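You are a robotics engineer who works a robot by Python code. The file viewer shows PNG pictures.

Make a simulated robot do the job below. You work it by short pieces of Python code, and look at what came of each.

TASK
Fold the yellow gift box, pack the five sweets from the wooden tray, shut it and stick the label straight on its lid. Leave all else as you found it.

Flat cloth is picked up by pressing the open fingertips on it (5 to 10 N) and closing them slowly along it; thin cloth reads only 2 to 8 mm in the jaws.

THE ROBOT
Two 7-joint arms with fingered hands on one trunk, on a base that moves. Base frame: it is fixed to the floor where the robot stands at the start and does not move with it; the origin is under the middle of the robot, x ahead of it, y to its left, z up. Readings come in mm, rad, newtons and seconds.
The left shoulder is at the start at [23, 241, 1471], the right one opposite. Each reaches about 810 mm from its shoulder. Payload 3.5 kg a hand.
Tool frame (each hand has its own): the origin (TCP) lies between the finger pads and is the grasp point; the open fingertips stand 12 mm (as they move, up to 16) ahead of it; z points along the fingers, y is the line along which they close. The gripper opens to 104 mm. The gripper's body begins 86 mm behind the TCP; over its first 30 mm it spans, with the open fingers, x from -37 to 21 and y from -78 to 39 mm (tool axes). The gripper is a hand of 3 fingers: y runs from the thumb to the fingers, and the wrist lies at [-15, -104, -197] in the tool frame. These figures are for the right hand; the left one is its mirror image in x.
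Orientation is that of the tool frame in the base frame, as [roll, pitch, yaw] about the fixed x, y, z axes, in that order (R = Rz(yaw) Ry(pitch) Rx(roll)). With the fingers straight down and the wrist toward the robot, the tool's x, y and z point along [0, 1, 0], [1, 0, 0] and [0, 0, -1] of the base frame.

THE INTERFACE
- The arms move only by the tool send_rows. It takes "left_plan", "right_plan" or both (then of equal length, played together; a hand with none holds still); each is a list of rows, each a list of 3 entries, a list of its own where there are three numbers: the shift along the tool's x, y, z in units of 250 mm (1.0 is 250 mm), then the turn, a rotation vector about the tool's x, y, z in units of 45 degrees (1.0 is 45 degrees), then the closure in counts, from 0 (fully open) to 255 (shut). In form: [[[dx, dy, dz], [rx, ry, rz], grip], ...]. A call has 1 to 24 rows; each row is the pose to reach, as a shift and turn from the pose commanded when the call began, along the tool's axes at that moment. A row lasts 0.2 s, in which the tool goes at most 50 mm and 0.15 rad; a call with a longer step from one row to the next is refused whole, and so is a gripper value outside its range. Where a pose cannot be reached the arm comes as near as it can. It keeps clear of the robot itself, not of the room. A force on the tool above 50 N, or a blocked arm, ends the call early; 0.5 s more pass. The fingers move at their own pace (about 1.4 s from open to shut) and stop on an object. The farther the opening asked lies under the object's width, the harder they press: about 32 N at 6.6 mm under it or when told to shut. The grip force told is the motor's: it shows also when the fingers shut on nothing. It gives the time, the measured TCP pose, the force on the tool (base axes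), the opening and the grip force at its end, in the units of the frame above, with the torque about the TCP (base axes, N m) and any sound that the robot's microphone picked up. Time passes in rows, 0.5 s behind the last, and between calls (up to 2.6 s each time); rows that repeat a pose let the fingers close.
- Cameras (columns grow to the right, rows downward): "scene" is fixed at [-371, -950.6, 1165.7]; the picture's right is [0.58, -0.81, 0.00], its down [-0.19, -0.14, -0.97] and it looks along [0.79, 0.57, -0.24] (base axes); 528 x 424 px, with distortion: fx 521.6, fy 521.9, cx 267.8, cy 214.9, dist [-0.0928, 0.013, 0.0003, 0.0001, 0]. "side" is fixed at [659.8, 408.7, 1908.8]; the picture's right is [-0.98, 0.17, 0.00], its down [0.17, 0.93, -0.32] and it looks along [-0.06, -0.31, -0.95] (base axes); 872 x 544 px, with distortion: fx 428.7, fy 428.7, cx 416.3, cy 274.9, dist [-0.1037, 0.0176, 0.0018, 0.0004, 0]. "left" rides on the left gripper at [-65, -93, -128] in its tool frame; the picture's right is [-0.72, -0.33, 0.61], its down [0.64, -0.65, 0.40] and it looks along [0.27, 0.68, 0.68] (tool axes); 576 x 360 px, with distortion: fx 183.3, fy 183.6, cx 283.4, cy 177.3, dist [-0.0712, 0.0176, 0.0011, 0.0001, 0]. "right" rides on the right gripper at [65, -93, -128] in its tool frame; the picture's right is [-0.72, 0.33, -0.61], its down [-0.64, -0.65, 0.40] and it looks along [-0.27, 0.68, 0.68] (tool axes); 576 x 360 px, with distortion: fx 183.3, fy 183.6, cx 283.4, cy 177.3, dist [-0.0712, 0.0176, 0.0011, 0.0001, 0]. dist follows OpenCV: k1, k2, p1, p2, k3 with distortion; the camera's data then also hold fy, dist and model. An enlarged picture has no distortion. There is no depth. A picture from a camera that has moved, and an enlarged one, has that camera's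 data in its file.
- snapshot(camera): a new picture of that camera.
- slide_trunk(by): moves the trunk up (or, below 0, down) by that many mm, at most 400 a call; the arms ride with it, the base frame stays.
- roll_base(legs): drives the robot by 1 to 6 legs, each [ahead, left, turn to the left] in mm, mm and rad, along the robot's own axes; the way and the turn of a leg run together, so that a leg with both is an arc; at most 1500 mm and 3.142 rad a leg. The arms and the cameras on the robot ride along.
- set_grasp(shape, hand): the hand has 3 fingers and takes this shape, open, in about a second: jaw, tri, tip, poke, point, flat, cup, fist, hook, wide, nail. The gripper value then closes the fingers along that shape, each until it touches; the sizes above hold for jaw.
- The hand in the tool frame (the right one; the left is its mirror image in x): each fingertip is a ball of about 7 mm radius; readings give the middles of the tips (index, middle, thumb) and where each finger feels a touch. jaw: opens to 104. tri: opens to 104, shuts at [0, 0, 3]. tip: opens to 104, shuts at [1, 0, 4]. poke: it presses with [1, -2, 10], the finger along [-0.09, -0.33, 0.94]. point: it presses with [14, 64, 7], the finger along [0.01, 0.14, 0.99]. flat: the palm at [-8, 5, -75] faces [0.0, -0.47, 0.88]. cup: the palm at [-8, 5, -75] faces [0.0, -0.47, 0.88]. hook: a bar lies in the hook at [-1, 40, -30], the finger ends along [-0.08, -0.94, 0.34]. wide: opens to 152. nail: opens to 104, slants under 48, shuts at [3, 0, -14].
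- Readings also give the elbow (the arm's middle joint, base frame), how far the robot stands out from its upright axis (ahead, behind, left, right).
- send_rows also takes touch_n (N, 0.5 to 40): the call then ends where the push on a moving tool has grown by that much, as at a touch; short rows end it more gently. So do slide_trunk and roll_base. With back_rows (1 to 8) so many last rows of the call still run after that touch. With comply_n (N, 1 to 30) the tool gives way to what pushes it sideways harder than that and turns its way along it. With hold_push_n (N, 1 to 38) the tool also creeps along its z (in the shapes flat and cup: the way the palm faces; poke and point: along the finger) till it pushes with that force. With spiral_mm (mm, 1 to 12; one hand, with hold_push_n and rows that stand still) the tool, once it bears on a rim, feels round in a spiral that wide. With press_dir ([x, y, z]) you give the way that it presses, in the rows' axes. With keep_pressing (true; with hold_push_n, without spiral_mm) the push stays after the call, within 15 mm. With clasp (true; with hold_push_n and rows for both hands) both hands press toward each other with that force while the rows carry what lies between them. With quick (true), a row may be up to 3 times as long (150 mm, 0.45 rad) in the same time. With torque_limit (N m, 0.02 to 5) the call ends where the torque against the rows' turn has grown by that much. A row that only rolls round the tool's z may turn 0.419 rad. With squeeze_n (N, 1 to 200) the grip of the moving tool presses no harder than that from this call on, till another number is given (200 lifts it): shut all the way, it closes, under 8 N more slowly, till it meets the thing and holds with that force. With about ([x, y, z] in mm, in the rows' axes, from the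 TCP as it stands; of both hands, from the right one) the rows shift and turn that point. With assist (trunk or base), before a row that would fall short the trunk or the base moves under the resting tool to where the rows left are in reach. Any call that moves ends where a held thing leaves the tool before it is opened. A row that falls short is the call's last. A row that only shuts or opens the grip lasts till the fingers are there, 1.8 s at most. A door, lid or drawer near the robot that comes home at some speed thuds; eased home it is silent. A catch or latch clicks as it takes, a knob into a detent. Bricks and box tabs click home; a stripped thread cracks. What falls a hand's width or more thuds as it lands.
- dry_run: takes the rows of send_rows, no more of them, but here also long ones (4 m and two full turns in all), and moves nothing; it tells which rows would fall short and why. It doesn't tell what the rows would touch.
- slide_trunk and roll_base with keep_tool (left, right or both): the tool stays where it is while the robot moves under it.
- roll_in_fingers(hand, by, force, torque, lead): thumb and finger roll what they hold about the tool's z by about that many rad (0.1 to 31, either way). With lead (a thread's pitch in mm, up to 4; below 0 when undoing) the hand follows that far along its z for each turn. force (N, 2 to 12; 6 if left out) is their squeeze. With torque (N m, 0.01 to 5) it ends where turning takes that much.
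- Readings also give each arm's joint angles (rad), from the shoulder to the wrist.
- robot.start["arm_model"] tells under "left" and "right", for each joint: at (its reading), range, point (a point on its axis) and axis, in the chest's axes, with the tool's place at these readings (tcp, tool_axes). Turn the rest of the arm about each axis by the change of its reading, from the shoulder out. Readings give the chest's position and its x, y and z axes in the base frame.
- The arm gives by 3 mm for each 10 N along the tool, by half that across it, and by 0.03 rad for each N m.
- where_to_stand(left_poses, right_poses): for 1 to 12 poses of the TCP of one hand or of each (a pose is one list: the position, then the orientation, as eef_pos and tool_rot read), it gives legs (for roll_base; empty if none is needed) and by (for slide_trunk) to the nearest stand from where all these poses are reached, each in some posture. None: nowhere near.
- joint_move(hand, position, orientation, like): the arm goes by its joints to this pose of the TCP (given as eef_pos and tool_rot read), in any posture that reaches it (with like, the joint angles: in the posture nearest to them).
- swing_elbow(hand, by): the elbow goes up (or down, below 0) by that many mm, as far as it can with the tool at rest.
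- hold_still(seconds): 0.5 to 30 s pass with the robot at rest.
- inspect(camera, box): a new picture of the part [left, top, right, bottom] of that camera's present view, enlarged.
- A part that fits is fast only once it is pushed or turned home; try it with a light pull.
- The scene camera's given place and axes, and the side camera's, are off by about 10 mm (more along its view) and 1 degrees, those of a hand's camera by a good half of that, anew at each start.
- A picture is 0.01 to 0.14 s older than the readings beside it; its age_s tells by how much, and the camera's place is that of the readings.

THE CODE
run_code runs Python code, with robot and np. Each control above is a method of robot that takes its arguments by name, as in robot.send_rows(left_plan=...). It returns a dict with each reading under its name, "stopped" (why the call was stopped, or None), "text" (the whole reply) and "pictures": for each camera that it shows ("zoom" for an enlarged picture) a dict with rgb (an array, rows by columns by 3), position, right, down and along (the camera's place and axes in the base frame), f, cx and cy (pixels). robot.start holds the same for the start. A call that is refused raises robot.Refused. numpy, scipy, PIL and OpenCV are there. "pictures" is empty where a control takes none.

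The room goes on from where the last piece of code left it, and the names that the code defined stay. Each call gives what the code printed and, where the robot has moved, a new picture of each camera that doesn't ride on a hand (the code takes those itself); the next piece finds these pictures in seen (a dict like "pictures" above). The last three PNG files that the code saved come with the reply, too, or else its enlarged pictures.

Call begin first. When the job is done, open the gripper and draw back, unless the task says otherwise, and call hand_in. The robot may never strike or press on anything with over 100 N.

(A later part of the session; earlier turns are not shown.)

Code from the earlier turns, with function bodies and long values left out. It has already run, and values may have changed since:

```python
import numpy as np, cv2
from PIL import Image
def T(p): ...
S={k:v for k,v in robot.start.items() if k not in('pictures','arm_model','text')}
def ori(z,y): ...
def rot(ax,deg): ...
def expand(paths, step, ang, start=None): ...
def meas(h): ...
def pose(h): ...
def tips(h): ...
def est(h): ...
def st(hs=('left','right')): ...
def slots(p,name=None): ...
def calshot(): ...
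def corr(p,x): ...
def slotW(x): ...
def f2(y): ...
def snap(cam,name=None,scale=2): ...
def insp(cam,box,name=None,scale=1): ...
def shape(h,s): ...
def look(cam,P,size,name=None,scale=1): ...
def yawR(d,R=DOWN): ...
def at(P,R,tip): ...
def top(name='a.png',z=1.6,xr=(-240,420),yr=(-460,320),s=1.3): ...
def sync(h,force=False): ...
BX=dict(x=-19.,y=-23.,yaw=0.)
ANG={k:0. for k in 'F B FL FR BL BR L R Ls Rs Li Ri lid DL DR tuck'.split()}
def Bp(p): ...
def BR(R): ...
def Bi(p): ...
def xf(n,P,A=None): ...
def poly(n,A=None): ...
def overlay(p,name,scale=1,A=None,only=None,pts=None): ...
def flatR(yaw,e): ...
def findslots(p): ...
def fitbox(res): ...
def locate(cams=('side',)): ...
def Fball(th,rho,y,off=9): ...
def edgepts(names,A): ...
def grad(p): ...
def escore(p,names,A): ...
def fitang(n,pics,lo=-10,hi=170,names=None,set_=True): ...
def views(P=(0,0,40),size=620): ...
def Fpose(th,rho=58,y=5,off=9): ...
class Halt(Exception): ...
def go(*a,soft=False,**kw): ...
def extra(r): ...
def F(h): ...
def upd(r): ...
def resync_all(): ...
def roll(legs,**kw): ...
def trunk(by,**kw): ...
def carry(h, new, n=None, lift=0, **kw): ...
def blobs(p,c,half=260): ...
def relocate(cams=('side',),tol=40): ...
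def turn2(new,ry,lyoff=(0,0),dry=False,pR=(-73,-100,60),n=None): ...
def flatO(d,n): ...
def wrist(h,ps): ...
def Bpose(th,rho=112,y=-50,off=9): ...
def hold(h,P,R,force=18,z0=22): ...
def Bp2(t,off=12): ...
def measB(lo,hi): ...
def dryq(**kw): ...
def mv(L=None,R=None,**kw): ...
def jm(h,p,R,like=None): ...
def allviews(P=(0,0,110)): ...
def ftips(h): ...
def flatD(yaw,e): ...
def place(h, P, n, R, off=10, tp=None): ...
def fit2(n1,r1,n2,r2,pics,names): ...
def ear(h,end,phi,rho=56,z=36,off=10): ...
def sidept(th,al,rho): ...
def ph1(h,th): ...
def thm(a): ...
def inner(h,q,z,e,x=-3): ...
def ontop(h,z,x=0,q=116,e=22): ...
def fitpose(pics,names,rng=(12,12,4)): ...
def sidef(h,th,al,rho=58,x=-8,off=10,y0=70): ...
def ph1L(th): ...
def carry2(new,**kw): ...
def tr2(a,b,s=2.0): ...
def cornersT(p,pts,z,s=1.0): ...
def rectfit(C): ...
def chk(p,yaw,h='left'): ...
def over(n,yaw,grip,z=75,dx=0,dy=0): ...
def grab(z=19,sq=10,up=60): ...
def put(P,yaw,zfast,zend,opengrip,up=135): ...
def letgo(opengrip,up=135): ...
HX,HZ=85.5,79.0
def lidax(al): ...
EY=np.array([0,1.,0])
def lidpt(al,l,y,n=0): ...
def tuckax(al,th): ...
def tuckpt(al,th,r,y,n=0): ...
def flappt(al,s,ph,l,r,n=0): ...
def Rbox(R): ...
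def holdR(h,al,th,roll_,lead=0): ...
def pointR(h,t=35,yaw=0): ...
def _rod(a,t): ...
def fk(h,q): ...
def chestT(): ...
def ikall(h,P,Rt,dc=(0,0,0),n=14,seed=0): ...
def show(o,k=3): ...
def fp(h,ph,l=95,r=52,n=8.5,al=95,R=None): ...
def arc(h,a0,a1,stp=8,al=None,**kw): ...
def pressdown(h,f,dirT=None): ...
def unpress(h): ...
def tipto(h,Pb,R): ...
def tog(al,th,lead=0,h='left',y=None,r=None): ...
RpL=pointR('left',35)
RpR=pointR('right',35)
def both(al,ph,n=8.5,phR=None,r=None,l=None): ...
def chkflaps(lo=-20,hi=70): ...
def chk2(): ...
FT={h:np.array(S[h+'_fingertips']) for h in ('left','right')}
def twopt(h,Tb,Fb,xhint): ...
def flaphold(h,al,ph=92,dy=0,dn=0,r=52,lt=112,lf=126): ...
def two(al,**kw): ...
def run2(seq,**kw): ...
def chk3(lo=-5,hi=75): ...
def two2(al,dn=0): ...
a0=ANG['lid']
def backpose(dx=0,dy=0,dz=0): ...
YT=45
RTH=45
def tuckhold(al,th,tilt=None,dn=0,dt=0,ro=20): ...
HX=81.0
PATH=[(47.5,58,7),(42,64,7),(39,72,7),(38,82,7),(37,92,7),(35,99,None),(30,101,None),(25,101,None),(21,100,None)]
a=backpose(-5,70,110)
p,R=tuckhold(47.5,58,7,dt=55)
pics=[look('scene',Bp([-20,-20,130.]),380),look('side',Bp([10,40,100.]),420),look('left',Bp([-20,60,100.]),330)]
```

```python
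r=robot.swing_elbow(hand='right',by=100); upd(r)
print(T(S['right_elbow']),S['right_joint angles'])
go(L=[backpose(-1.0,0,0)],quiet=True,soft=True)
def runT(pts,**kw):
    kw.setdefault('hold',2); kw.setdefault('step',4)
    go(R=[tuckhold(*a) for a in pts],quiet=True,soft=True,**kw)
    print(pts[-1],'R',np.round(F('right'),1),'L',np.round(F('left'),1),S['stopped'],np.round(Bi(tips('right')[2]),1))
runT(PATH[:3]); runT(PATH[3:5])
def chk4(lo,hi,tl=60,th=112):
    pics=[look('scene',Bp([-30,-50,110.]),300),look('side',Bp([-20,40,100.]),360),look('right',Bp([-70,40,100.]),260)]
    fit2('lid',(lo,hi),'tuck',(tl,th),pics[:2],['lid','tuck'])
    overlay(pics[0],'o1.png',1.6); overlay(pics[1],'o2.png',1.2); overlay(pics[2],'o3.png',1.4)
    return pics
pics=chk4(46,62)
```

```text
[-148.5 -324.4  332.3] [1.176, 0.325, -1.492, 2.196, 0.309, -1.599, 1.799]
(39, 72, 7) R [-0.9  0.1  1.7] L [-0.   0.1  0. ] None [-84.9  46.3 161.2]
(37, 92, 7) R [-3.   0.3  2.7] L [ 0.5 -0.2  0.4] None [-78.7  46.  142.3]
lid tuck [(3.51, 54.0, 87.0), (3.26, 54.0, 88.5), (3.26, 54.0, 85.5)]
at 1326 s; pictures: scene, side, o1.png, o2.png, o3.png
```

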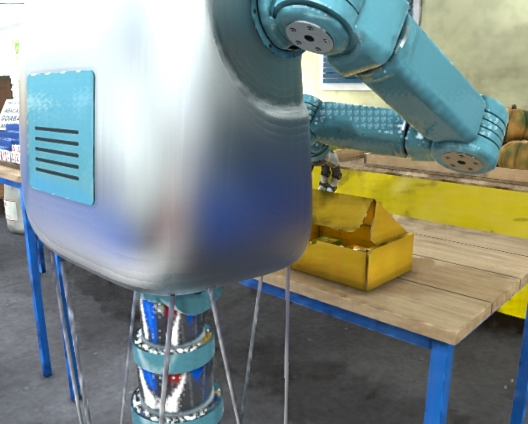

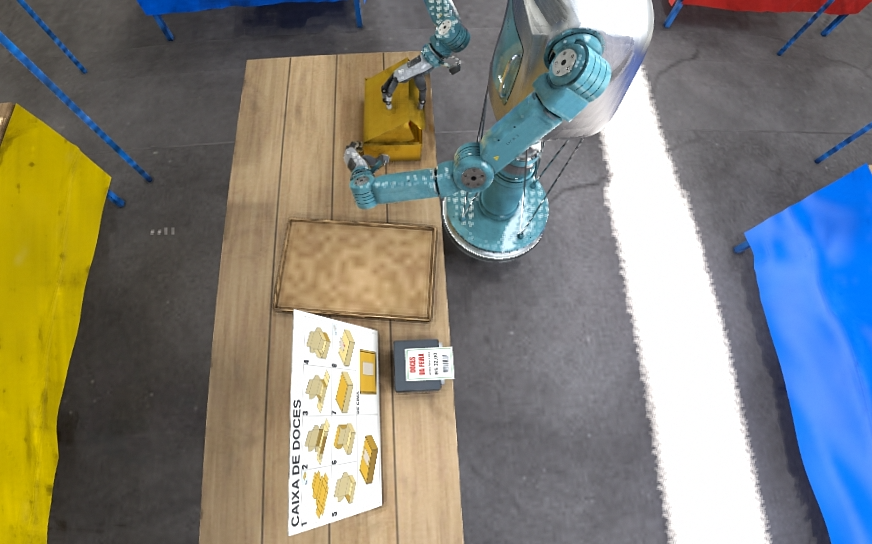

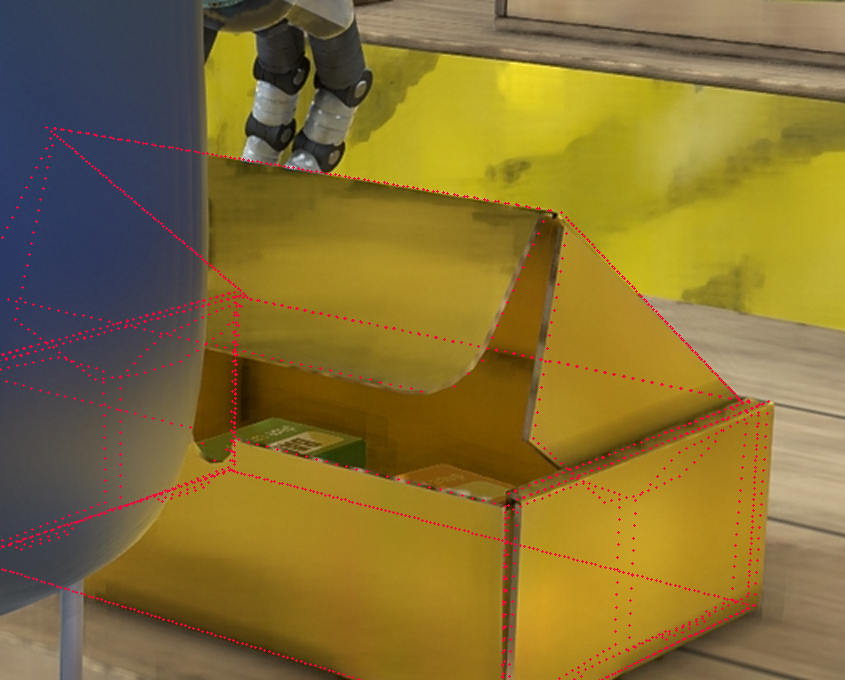

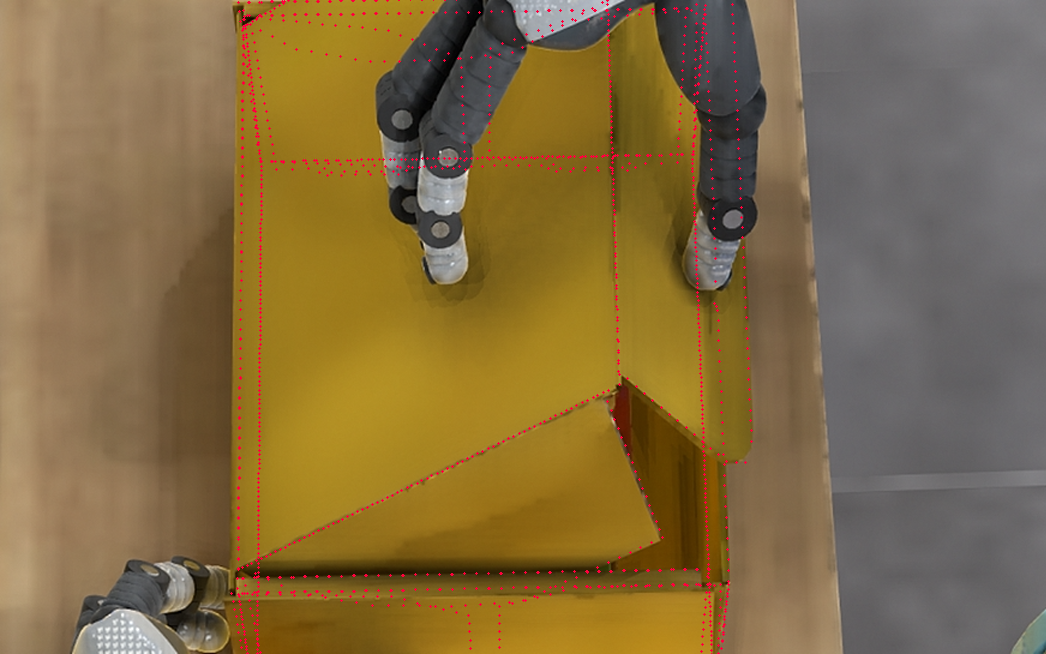

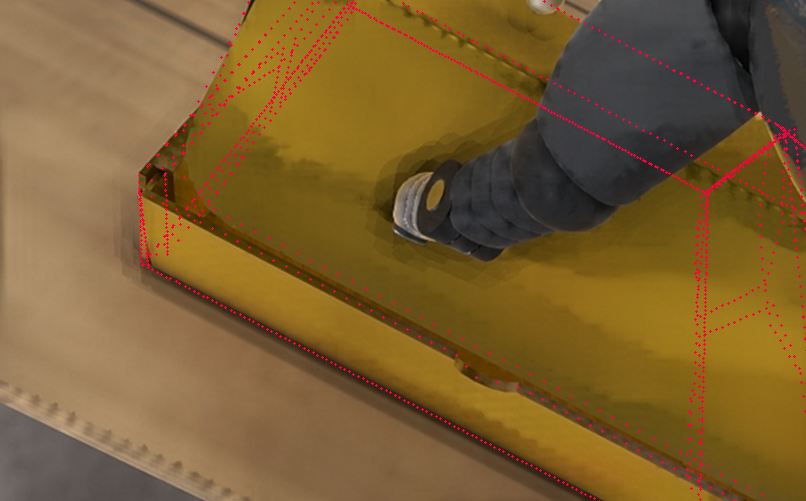

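```python
runT([(36,97,7),(34,101,None),(31,103,None)],step=3)
pics=chk4(52,66,85,115)
al=90+(90-ANG['B'])-ANG['lid']; print('al',al,'tip',np.round(tuckpt(al,ANG['tuck'],72,0,1),1))
```

```text
(31, 103, None) R [-4.2  0.3  2. ] L [ 1.1 -0.2 -0.2] None [-76.4  46.3 120.9]
lid tuck [(3.47, 61.0, 98.5), (3.32, 60.0, 98.5), (3.12, 61.0, 97.0)]
al 28.0 tip [-83.5   0.   85.6]
at 1328 s; pictures: scene, side, o1.png, o2.png, o3.png
```

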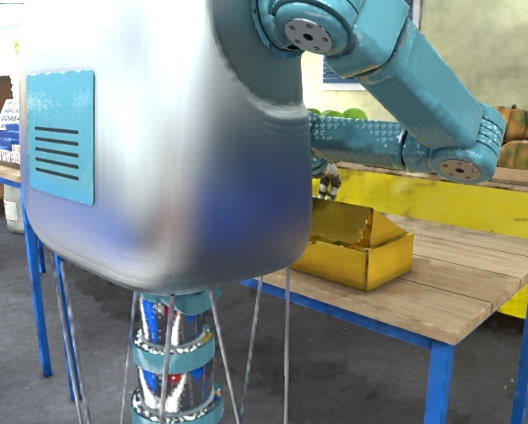

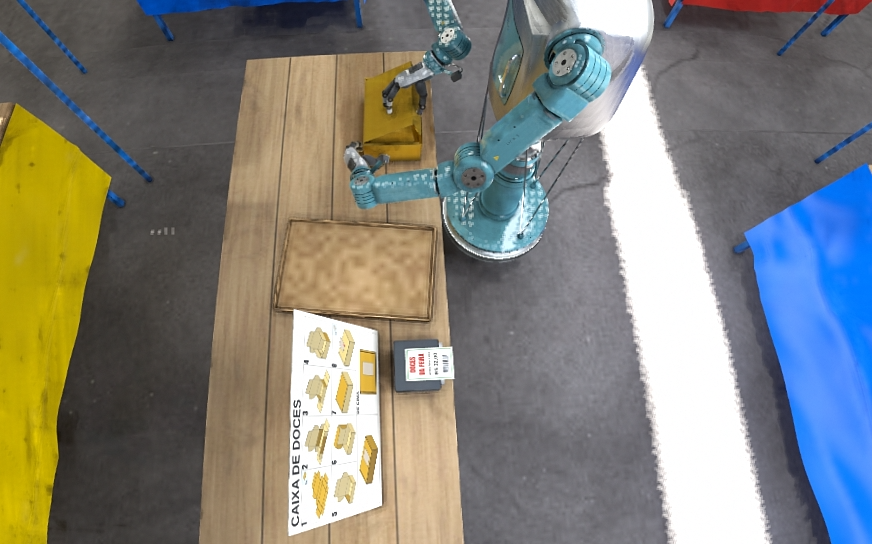

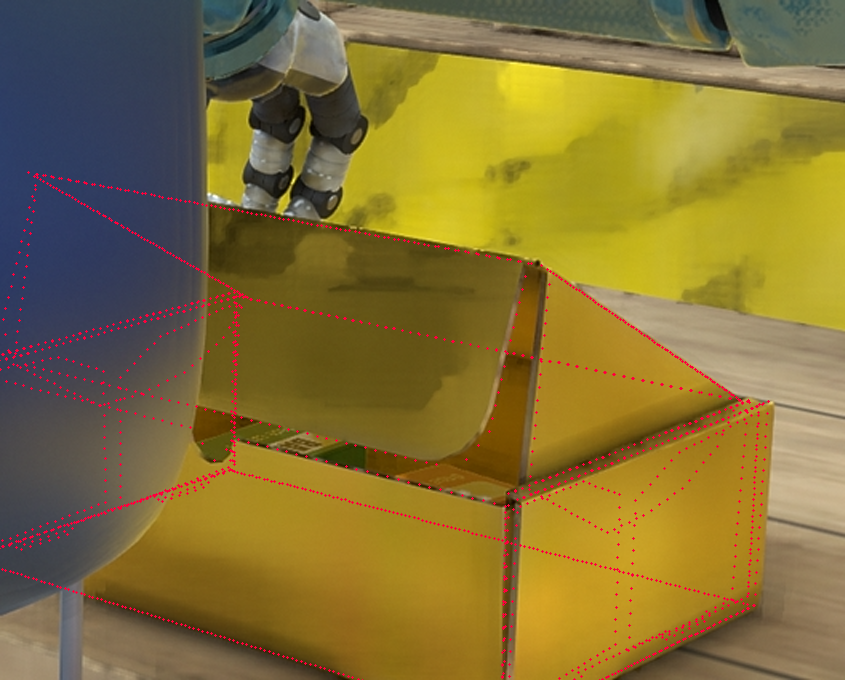

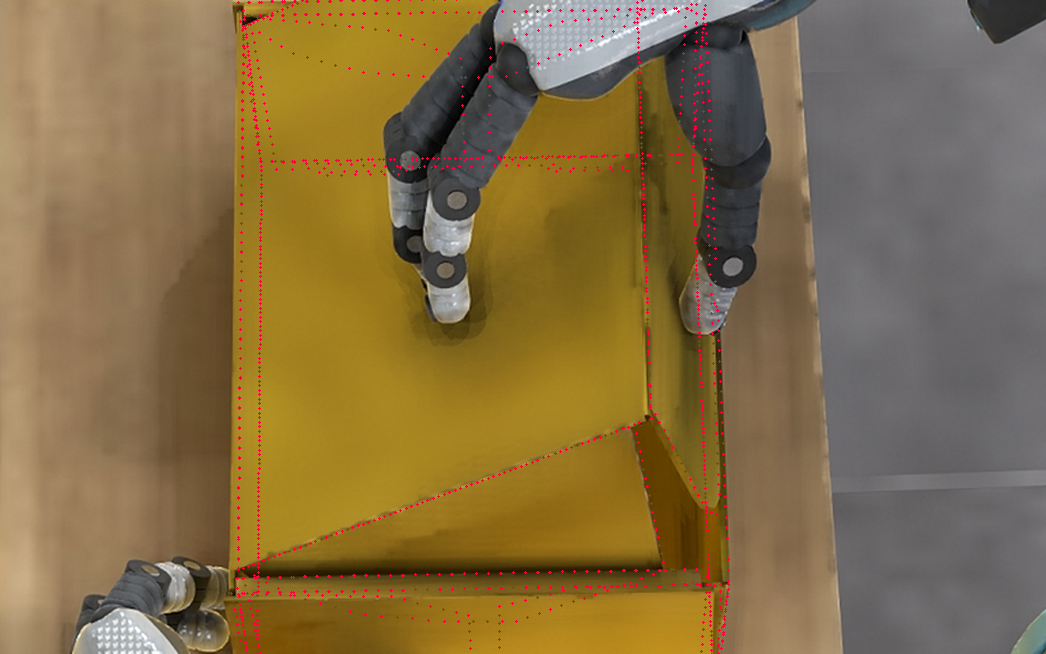

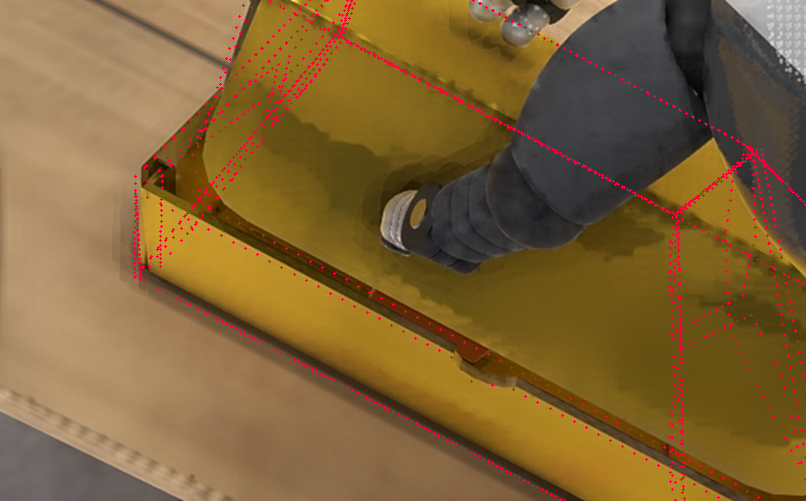

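```python
def shiftB(h,d,**kw):
    p0,R0=pose(h); kw.setdefault('hold',2); kw.setdefault('step',2)
    go(**{'L' if h=='left' else 'R':[(p0+Bp(np.array(d,float))-Bp(np.zeros(3)),R0)]},quiet=True,soft=True,**kw)
    print('R',np.round(F('right'),1),'L',np.round(F('left'),1),S['stopped'],np.round(Bi(tips(h)[2]),1))
shiftB('right',(3,0,0))
z1=look('side',Bp([-80,90,80.]),120,'l1.png',1.1)
z2=look('scene',Bp([-80,-90,85.]),130,'l2.png',1.4)
z3=look('right',Bp([-80,70,80.]),130,'l3.png',1.4)
```

```text
R [-3.7  0.6  2.4] L [ 1.1 -0.1  0. ] None [-74.3  46.4 121. ]
at 1329 s; pictures: scene, side, l1.png, l2.png, l3.png
```

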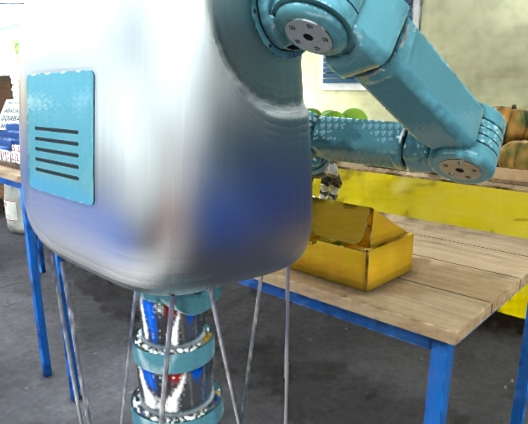

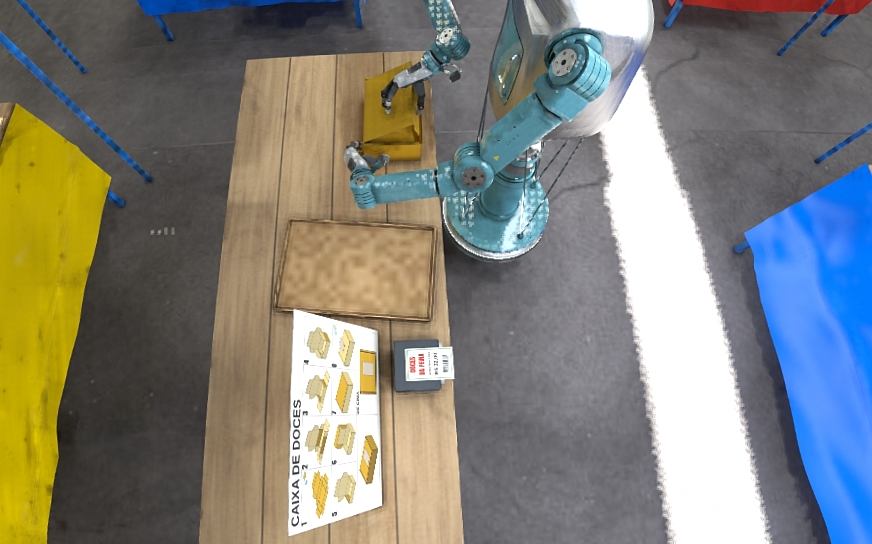

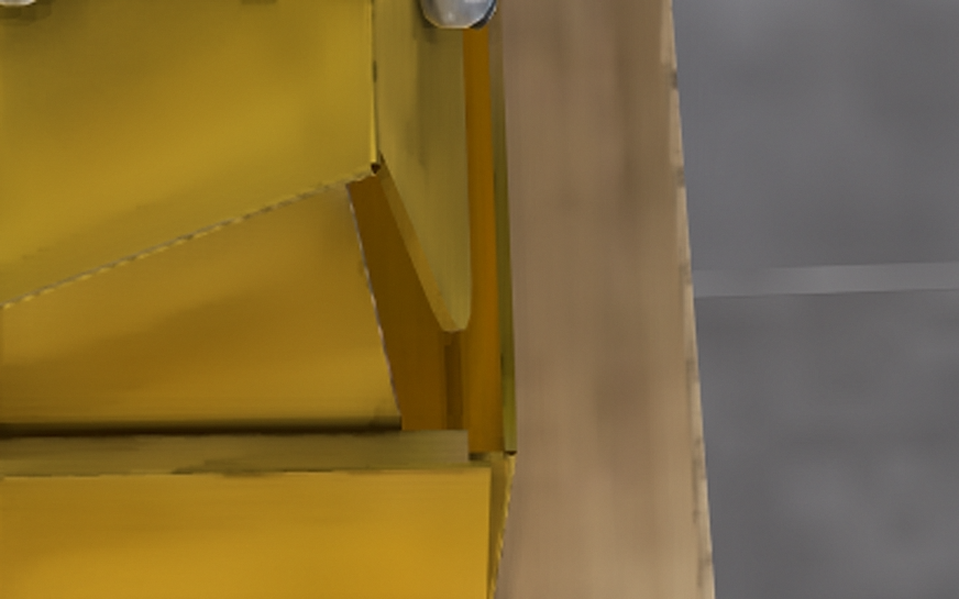

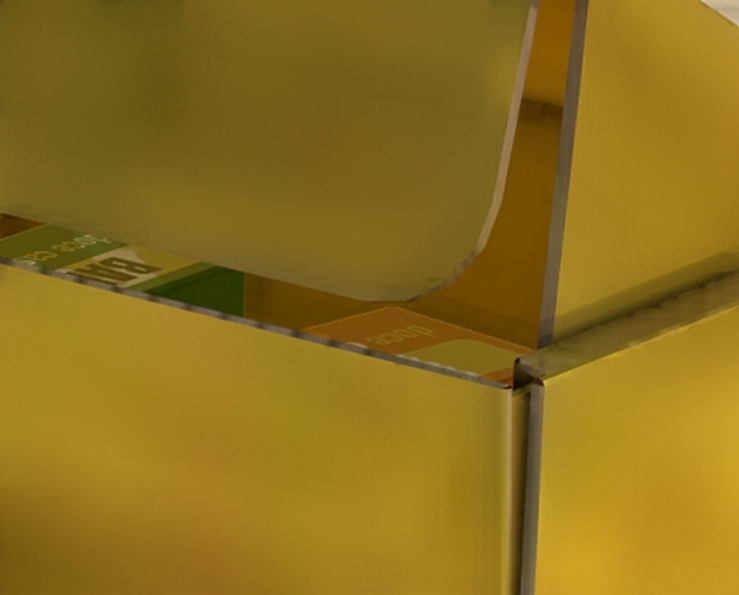

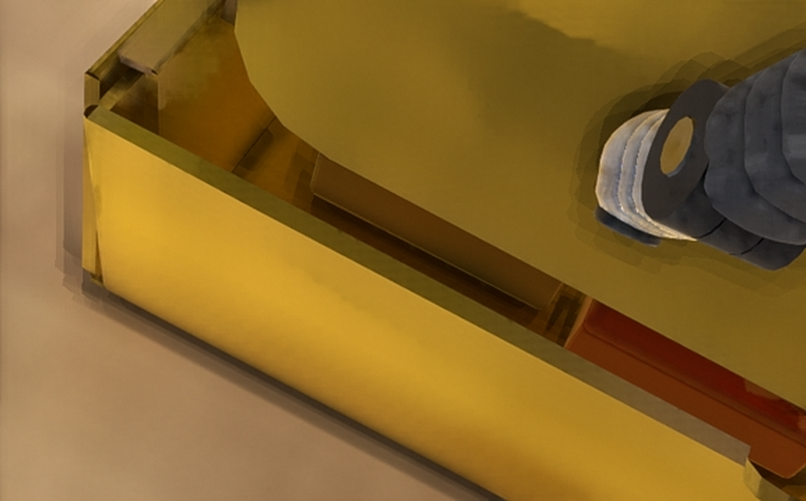

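```python
def abouthinge(h,degs,extra=None):
    p0,R0=pose(h); Hh=Bp(np.array([HX,0,HZ])); ax=Bp(np.array([0,1.,0]))-Bp(np.zeros(3)); out=[]
    for i,d in enumerate(degs):
        Q=_rod(ax,np.radians(-d)); p=Hh+Q@(p0-Hh)
        if extra is not None: p=p+(Bp(np.array(extra[i],float))-Bp(np.zeros(3)))
        out.append((p,Q@R0))
    return out
w=abouthinge('right',[1.5,3,4.5,6,7.5,9])
print(np.round(Bi(w[-1][0]),1),np.round(Bi(pose('right')[0]),1),dryq(R=w))
go(R=w[:3],hold=1,quiet=True,soft=True); print(np.round(F('right'),1),np.round(F('left'),1),S['stopped'])
if F('right')[2]<7:
    go(R=w[3:],hold=2,quiet=True,soft=True); print(np.round(F('right'),1),np.round(F('left'),1),S['stopped'],np.round(Bi(tips('right')[2]),1))
z1=look('side',Bp([-80,90,80.]),160,'l1.png',1.1)
z2=look('scene',Bp([-60,-80,85.]),200,'l2.png',1.4)
z3=look('right',Bp([-80,70,80.]),160,'l3.png',1.4)
```

```text
[-37.2  45.  112.9] [-30.5  45.  131. ] None
[-2.5  0.3  1.1] [ 2.1 -0.1  0. ] None
[-2.5  0.9  2.2] [ 1.  -0.4  0.1] None [-79.8  45.6  96.2]
at 1332 s; pictures: scene, side, l1.png, l2.png, l3.png
```

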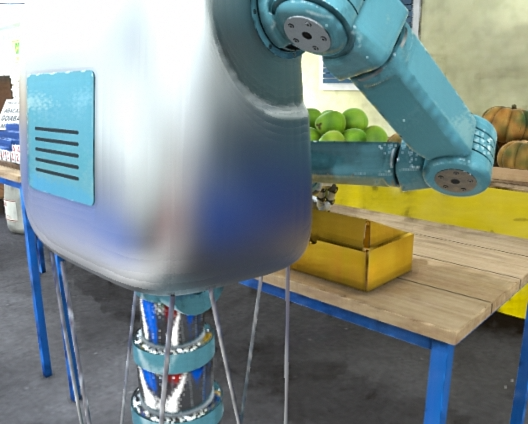

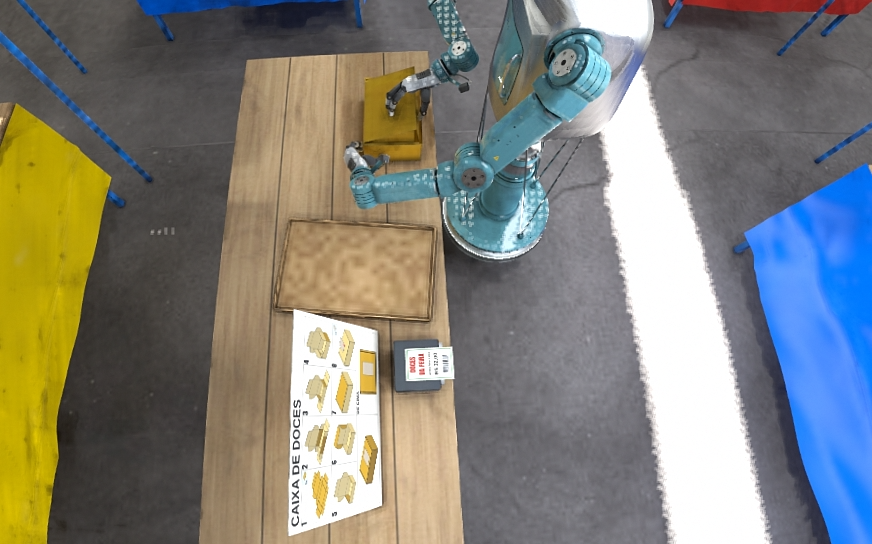

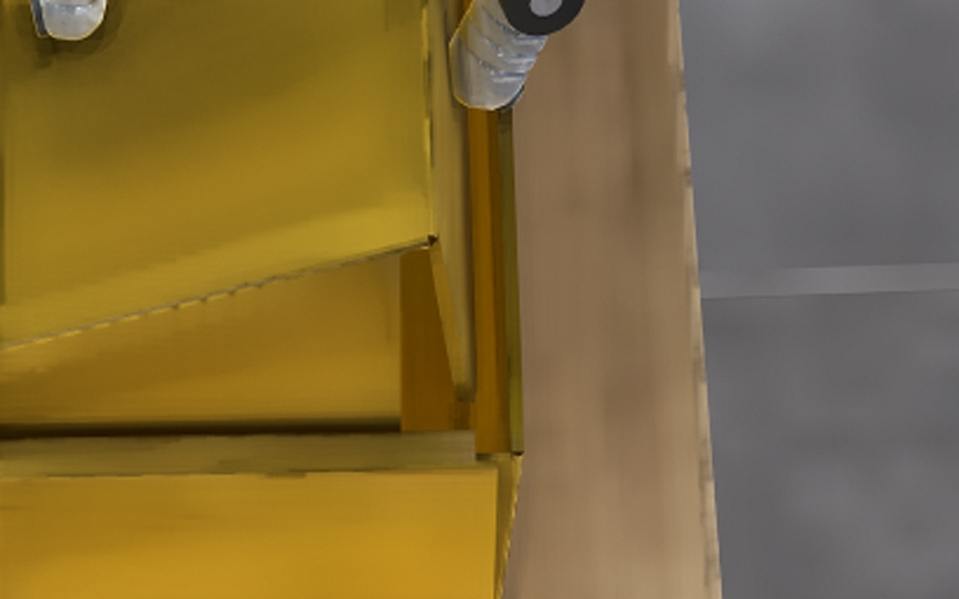

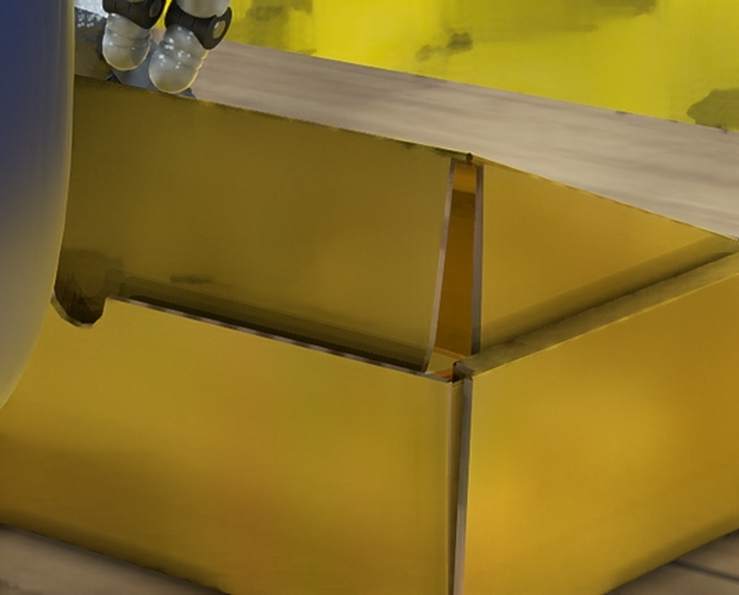

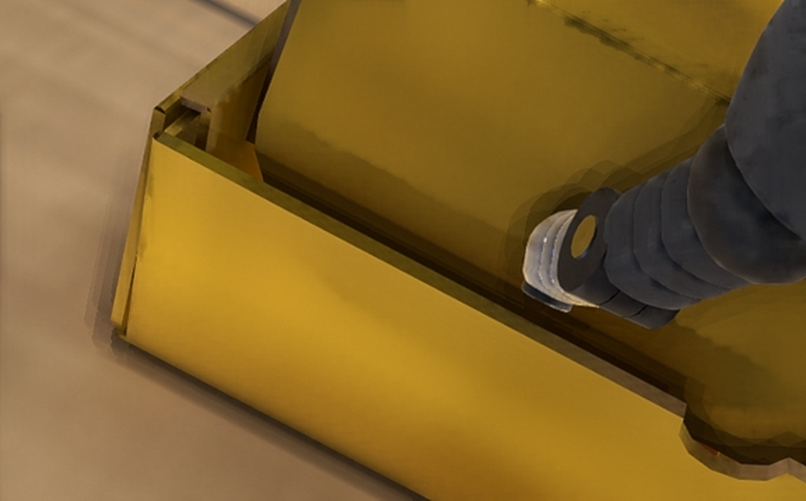

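```python
print(np.round([Bi(t) for t in tips('right')],1))
shiftB('right',(-9,0,2.5),step=2.5)
def lidpress(al,l,n,tilt=-6,y=25,ro=12):
    ft=FT['right']; D=np.linalg.norm(ft[:2].mean(0)-ft[2])
    Fb=lidpt(al,l,y,n); A=np.array([np.cos(np.radians(tilt)),0,np.sin(np.radians(tilt))]); Tb=Fb-D*A
    zd=np.cross(EY,A); z=zd*np.cos(np.radians(ro))+EY*np.sin(np.radians(ro))
    return twopt('right',Tb,Fb,np.cross(A,z))
mv(R=[lidpress(20,108,15,tilt=8,y=38,ro=17),lidpress(20,132,14)],step=8,hold=2)
print(np.round(F('right'),1),np.round([Bi(t) for t in tips('right')],1))
pics=[look('scene',Bp([-30,-50,90.]),300),look('side',Bp([-20,40,90.]),360)]
ANG['tuck']=97
fitang('lid',pics,58,80,['lid'])
overlay(pics[0],'o1.png',1.6); overlay(pics[1],'o2.png',1.2)
```

```text
[[  0.8  52.9 127.2]
 [  3.9  36.6 121.9]
 [-79.8  45.6  96.2]]
R [-0.1 -0.3 -0.1] L [ 1.1 -0.1 -0.3] None [-85.1  43.6  98.4]
[ 0.5 -0.4 -0.1] [[ -38.3   34.7  138.9]
 [ -37.4   17.6  135.2]
 [-124.5   27.   145.8]]
lid = 68.0 score 3.88 next (np.float64(62.0), np.float64(1.4)) per pic [68. 69.]
at 1336 s; pictures: scene, side, o1.png, o2.png
```

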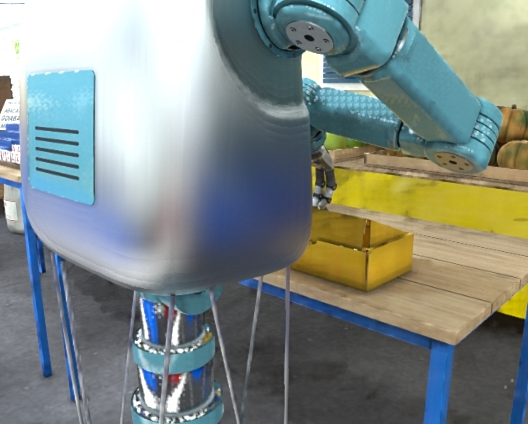

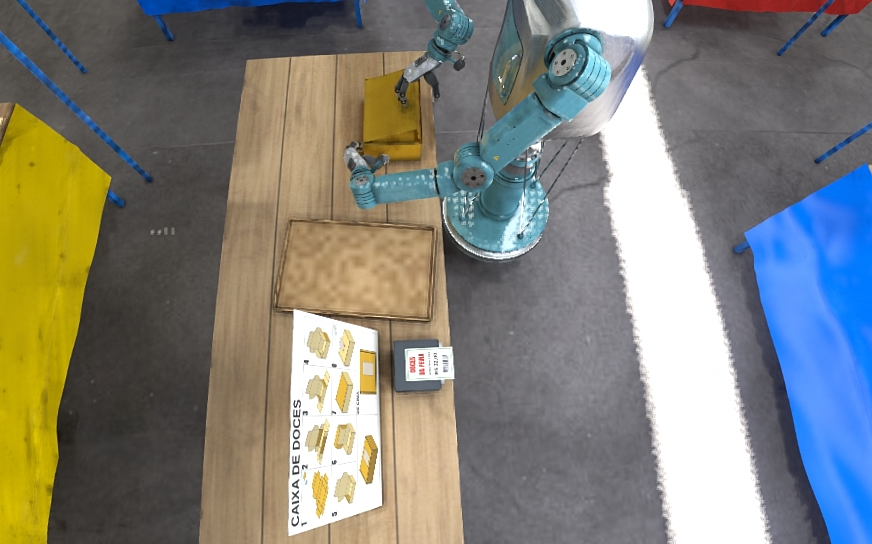

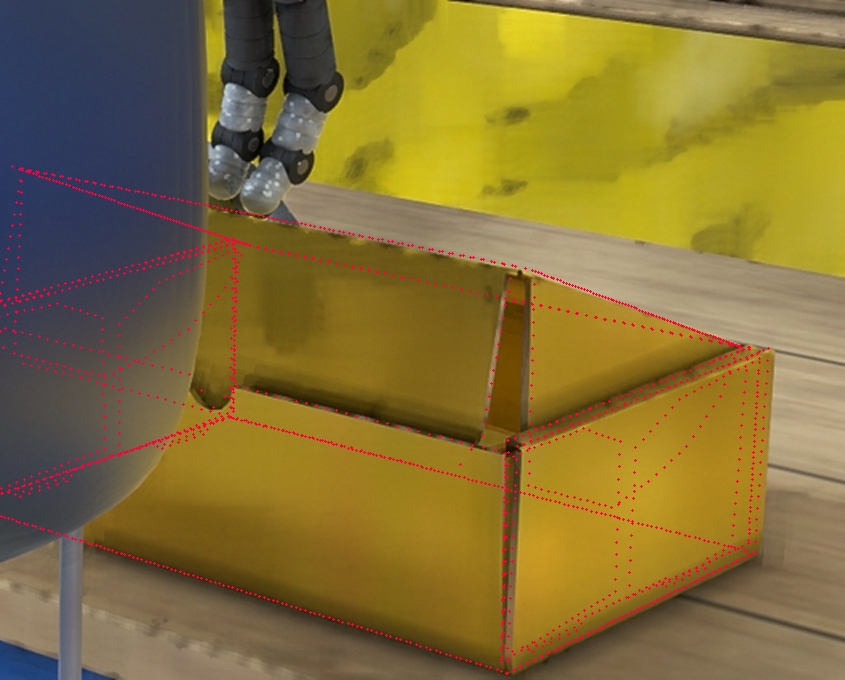

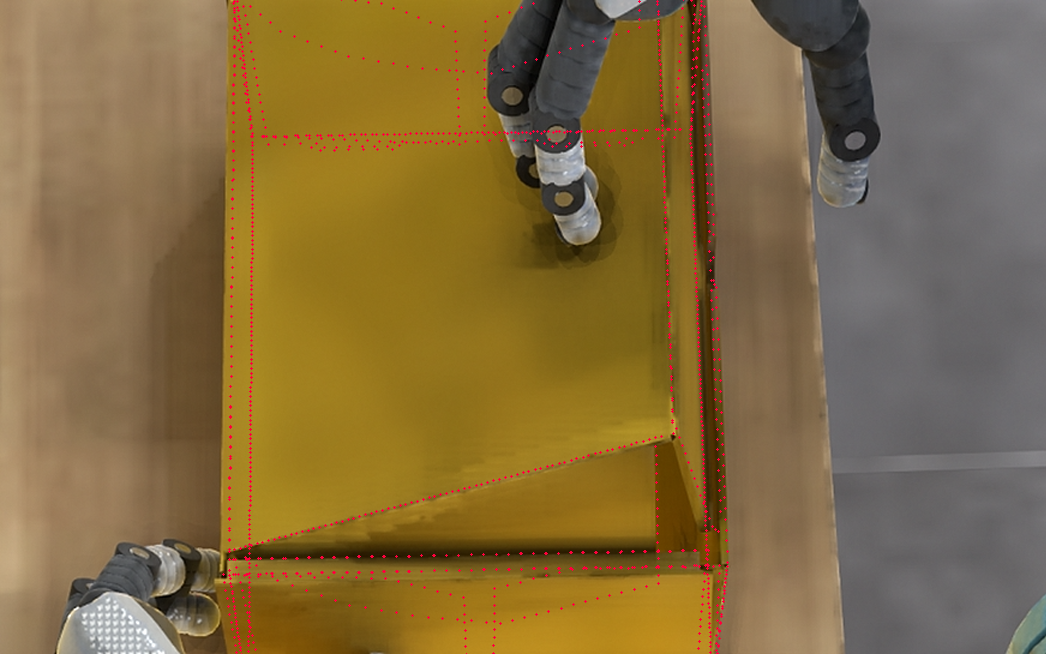

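```python
go(R=[lidpress(al,132,10) for al in (19,17,15,13,11,9,7,5)],quiet=True,soft=True,hold=2,touch_n=6)
print(np.round(F('right'),1),np.round(F('left'),1),S['stopped'],np.round([Bi(t) for t in tips('right')[:2]],1))
z2=look('scene',Bp([-30,-60,85.]),260,'l2.png',1.4)
if not S['stopped']:
    go(R=[lidpress(al,132,10) for al in np.arange(4,-4.1,-0.7)],quiet=True,soft=True,hold=2,touch_n=6)
    print(np.round(F('right'),1),np.round(F('left'),1),S['stopped'],np.round([Bi(t) for t in tips('right')[:2]],1))
z1=look('side',Bp([-20,20,80.]),330,'l1.png',1.1)
z3=look('scene',Bp([-30,-60,85.]),260,'l3.png',1.4)
```

```text
[ 0.4 -0.   2.3] [1.  0.2 0.2] None [[-50.5  32.1 101.7]
 [-51.5  15.7  98.2]]
R p [-118.4   11.9   95.7] z [-0.07  0.21 -0.98] y [ 1.   -0.   -0.07] F [-1.6  0.2  3.1] gap 73.0 gf 0.0 elbz 280.0 {'touch': [None, [-14.2, 43.3, 11.9], None]}
STOPPED stopped in row 12 (right hand): the force on the tool changed by as much as was asked; the commanded pose now lies on the row's line, as far along as the tool got
[-1.6  0.2  3.1] [ 1.4 -0.  -0.8] stopped in row 12 (right hand): the force on the tool changed by as much as was asked; the commanded pose now lies on the row's line, as far along as the tool got [[-50.   33.7  90.2]
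 [-49.4  17.2  86.8]]
at 1341 s; pictures: scene, side, l2.png, l1.png, l3.png
```

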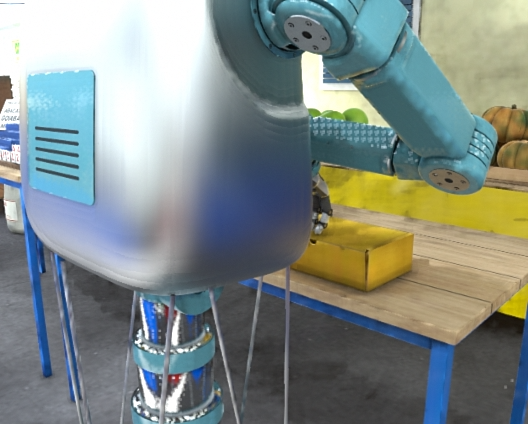

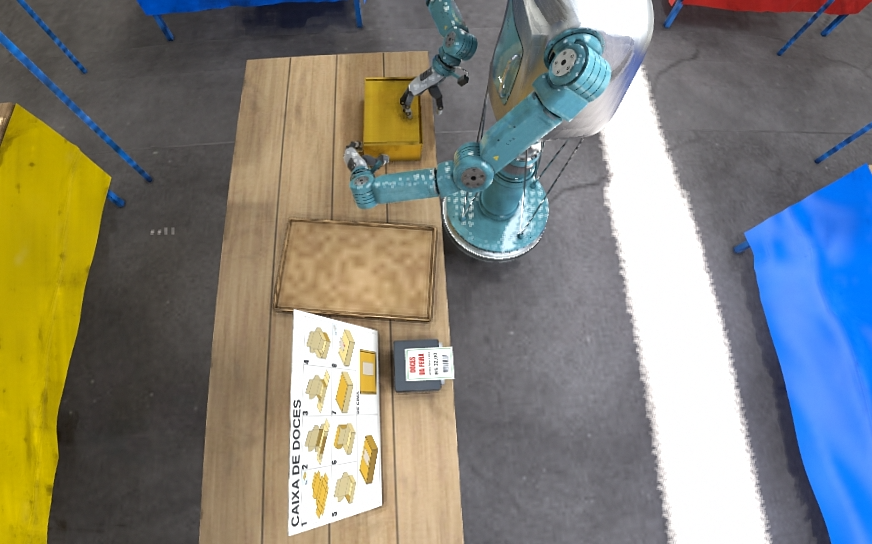

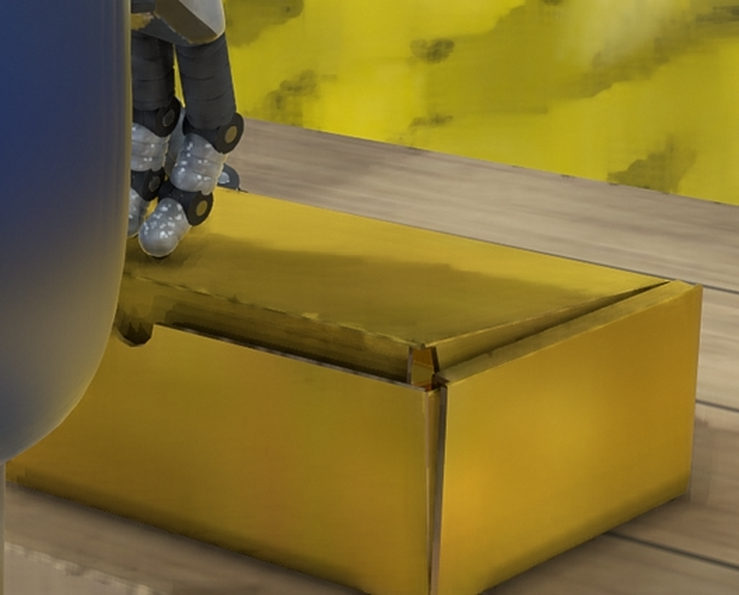

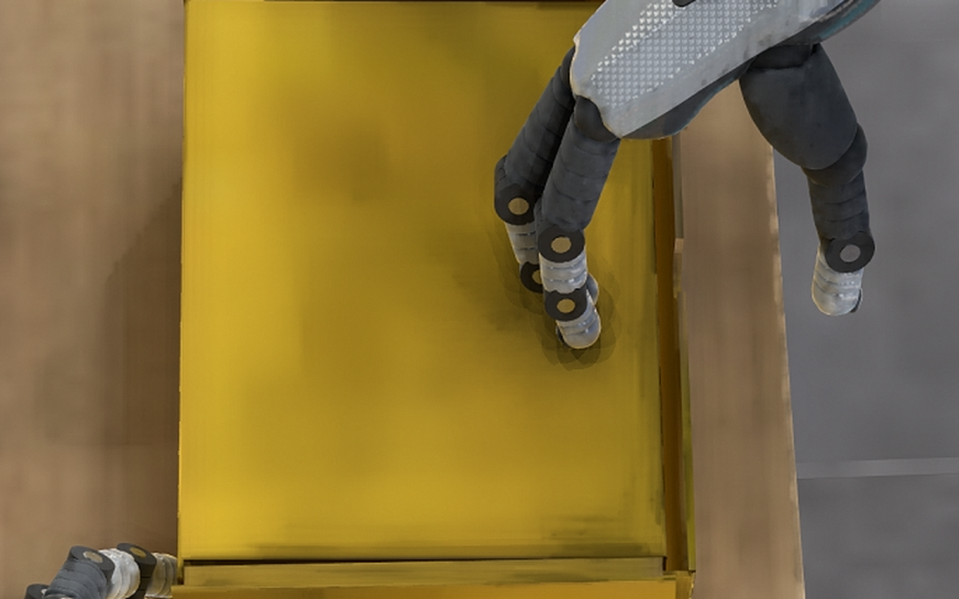

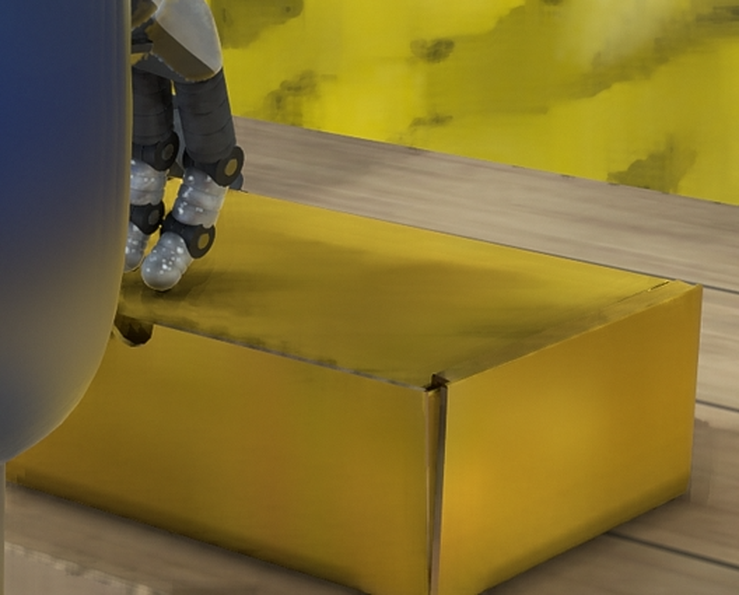

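```python
shiftB('right',(0,0,-0.8))
r=robot.hold_still(seconds=6); upd(r); print(F('right'))
shiftB('right',(0,0,25),step=5)
mv(R=[(np.array([-90,-230,230.]),yawR(40))],step=35)
go(L=[backpose(10,10,0),backpose(5,60,50)],step=15,quiet=True,soft=True)
mv(L=[(Bp([-30,290,200.]),RpL)],step=35)
r=robot.hold_still(seconds=10); upd(r)
ANG.update(lid=90,tuck=87,B=90)
pics=[look('scene',Bp([0,-20,50.]),330),look('side',Bp([0,0,60.]),420),look('left',Bp([0,0,60.]),380),look('right',Bp([0,0,60.]),380)]
fitpose(pics,['L','R','base'],(6,6,2))
fitang('F',pics,80,93,['F']); fitang('B',pics,82,95,['B'])
for i,n,s in [(0,'o1.png',1.7),(2,'o2.png',1.5),(3,'o3.png',1.5)]:
    im=Image.fromarray(pics[i]['rgb']); im.resize((int(im.width*s),int(im.height*s)),Image.LANCZOS).save(n)
```

```text
R [-0.2 -1.4  4.9] L [ 0.8  0.  -0.2] None [-136.7   26.    95.7]
[ 0.1 -0.8  4. ]
R [ 0.  -0.1  0.2] L [1.2 0.6 0.1] None [-139.6   27.3  118.9]
box {'x': -24.0, 'y': -16.3, 'yaw': -0.9} 4.99
F = 91.0 score 10.38 next (np.float64(84.0), np.float64(10.15)) per pic [86. 86. 92. 89.]
B = 92.0 score 10.64 next (np.float64(86.0), np.float64(5.15)) per pic [87. 91. 90. 93.]
at 1367 s; pictures: scene, side, o1.png, o2.png, o3.png
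```

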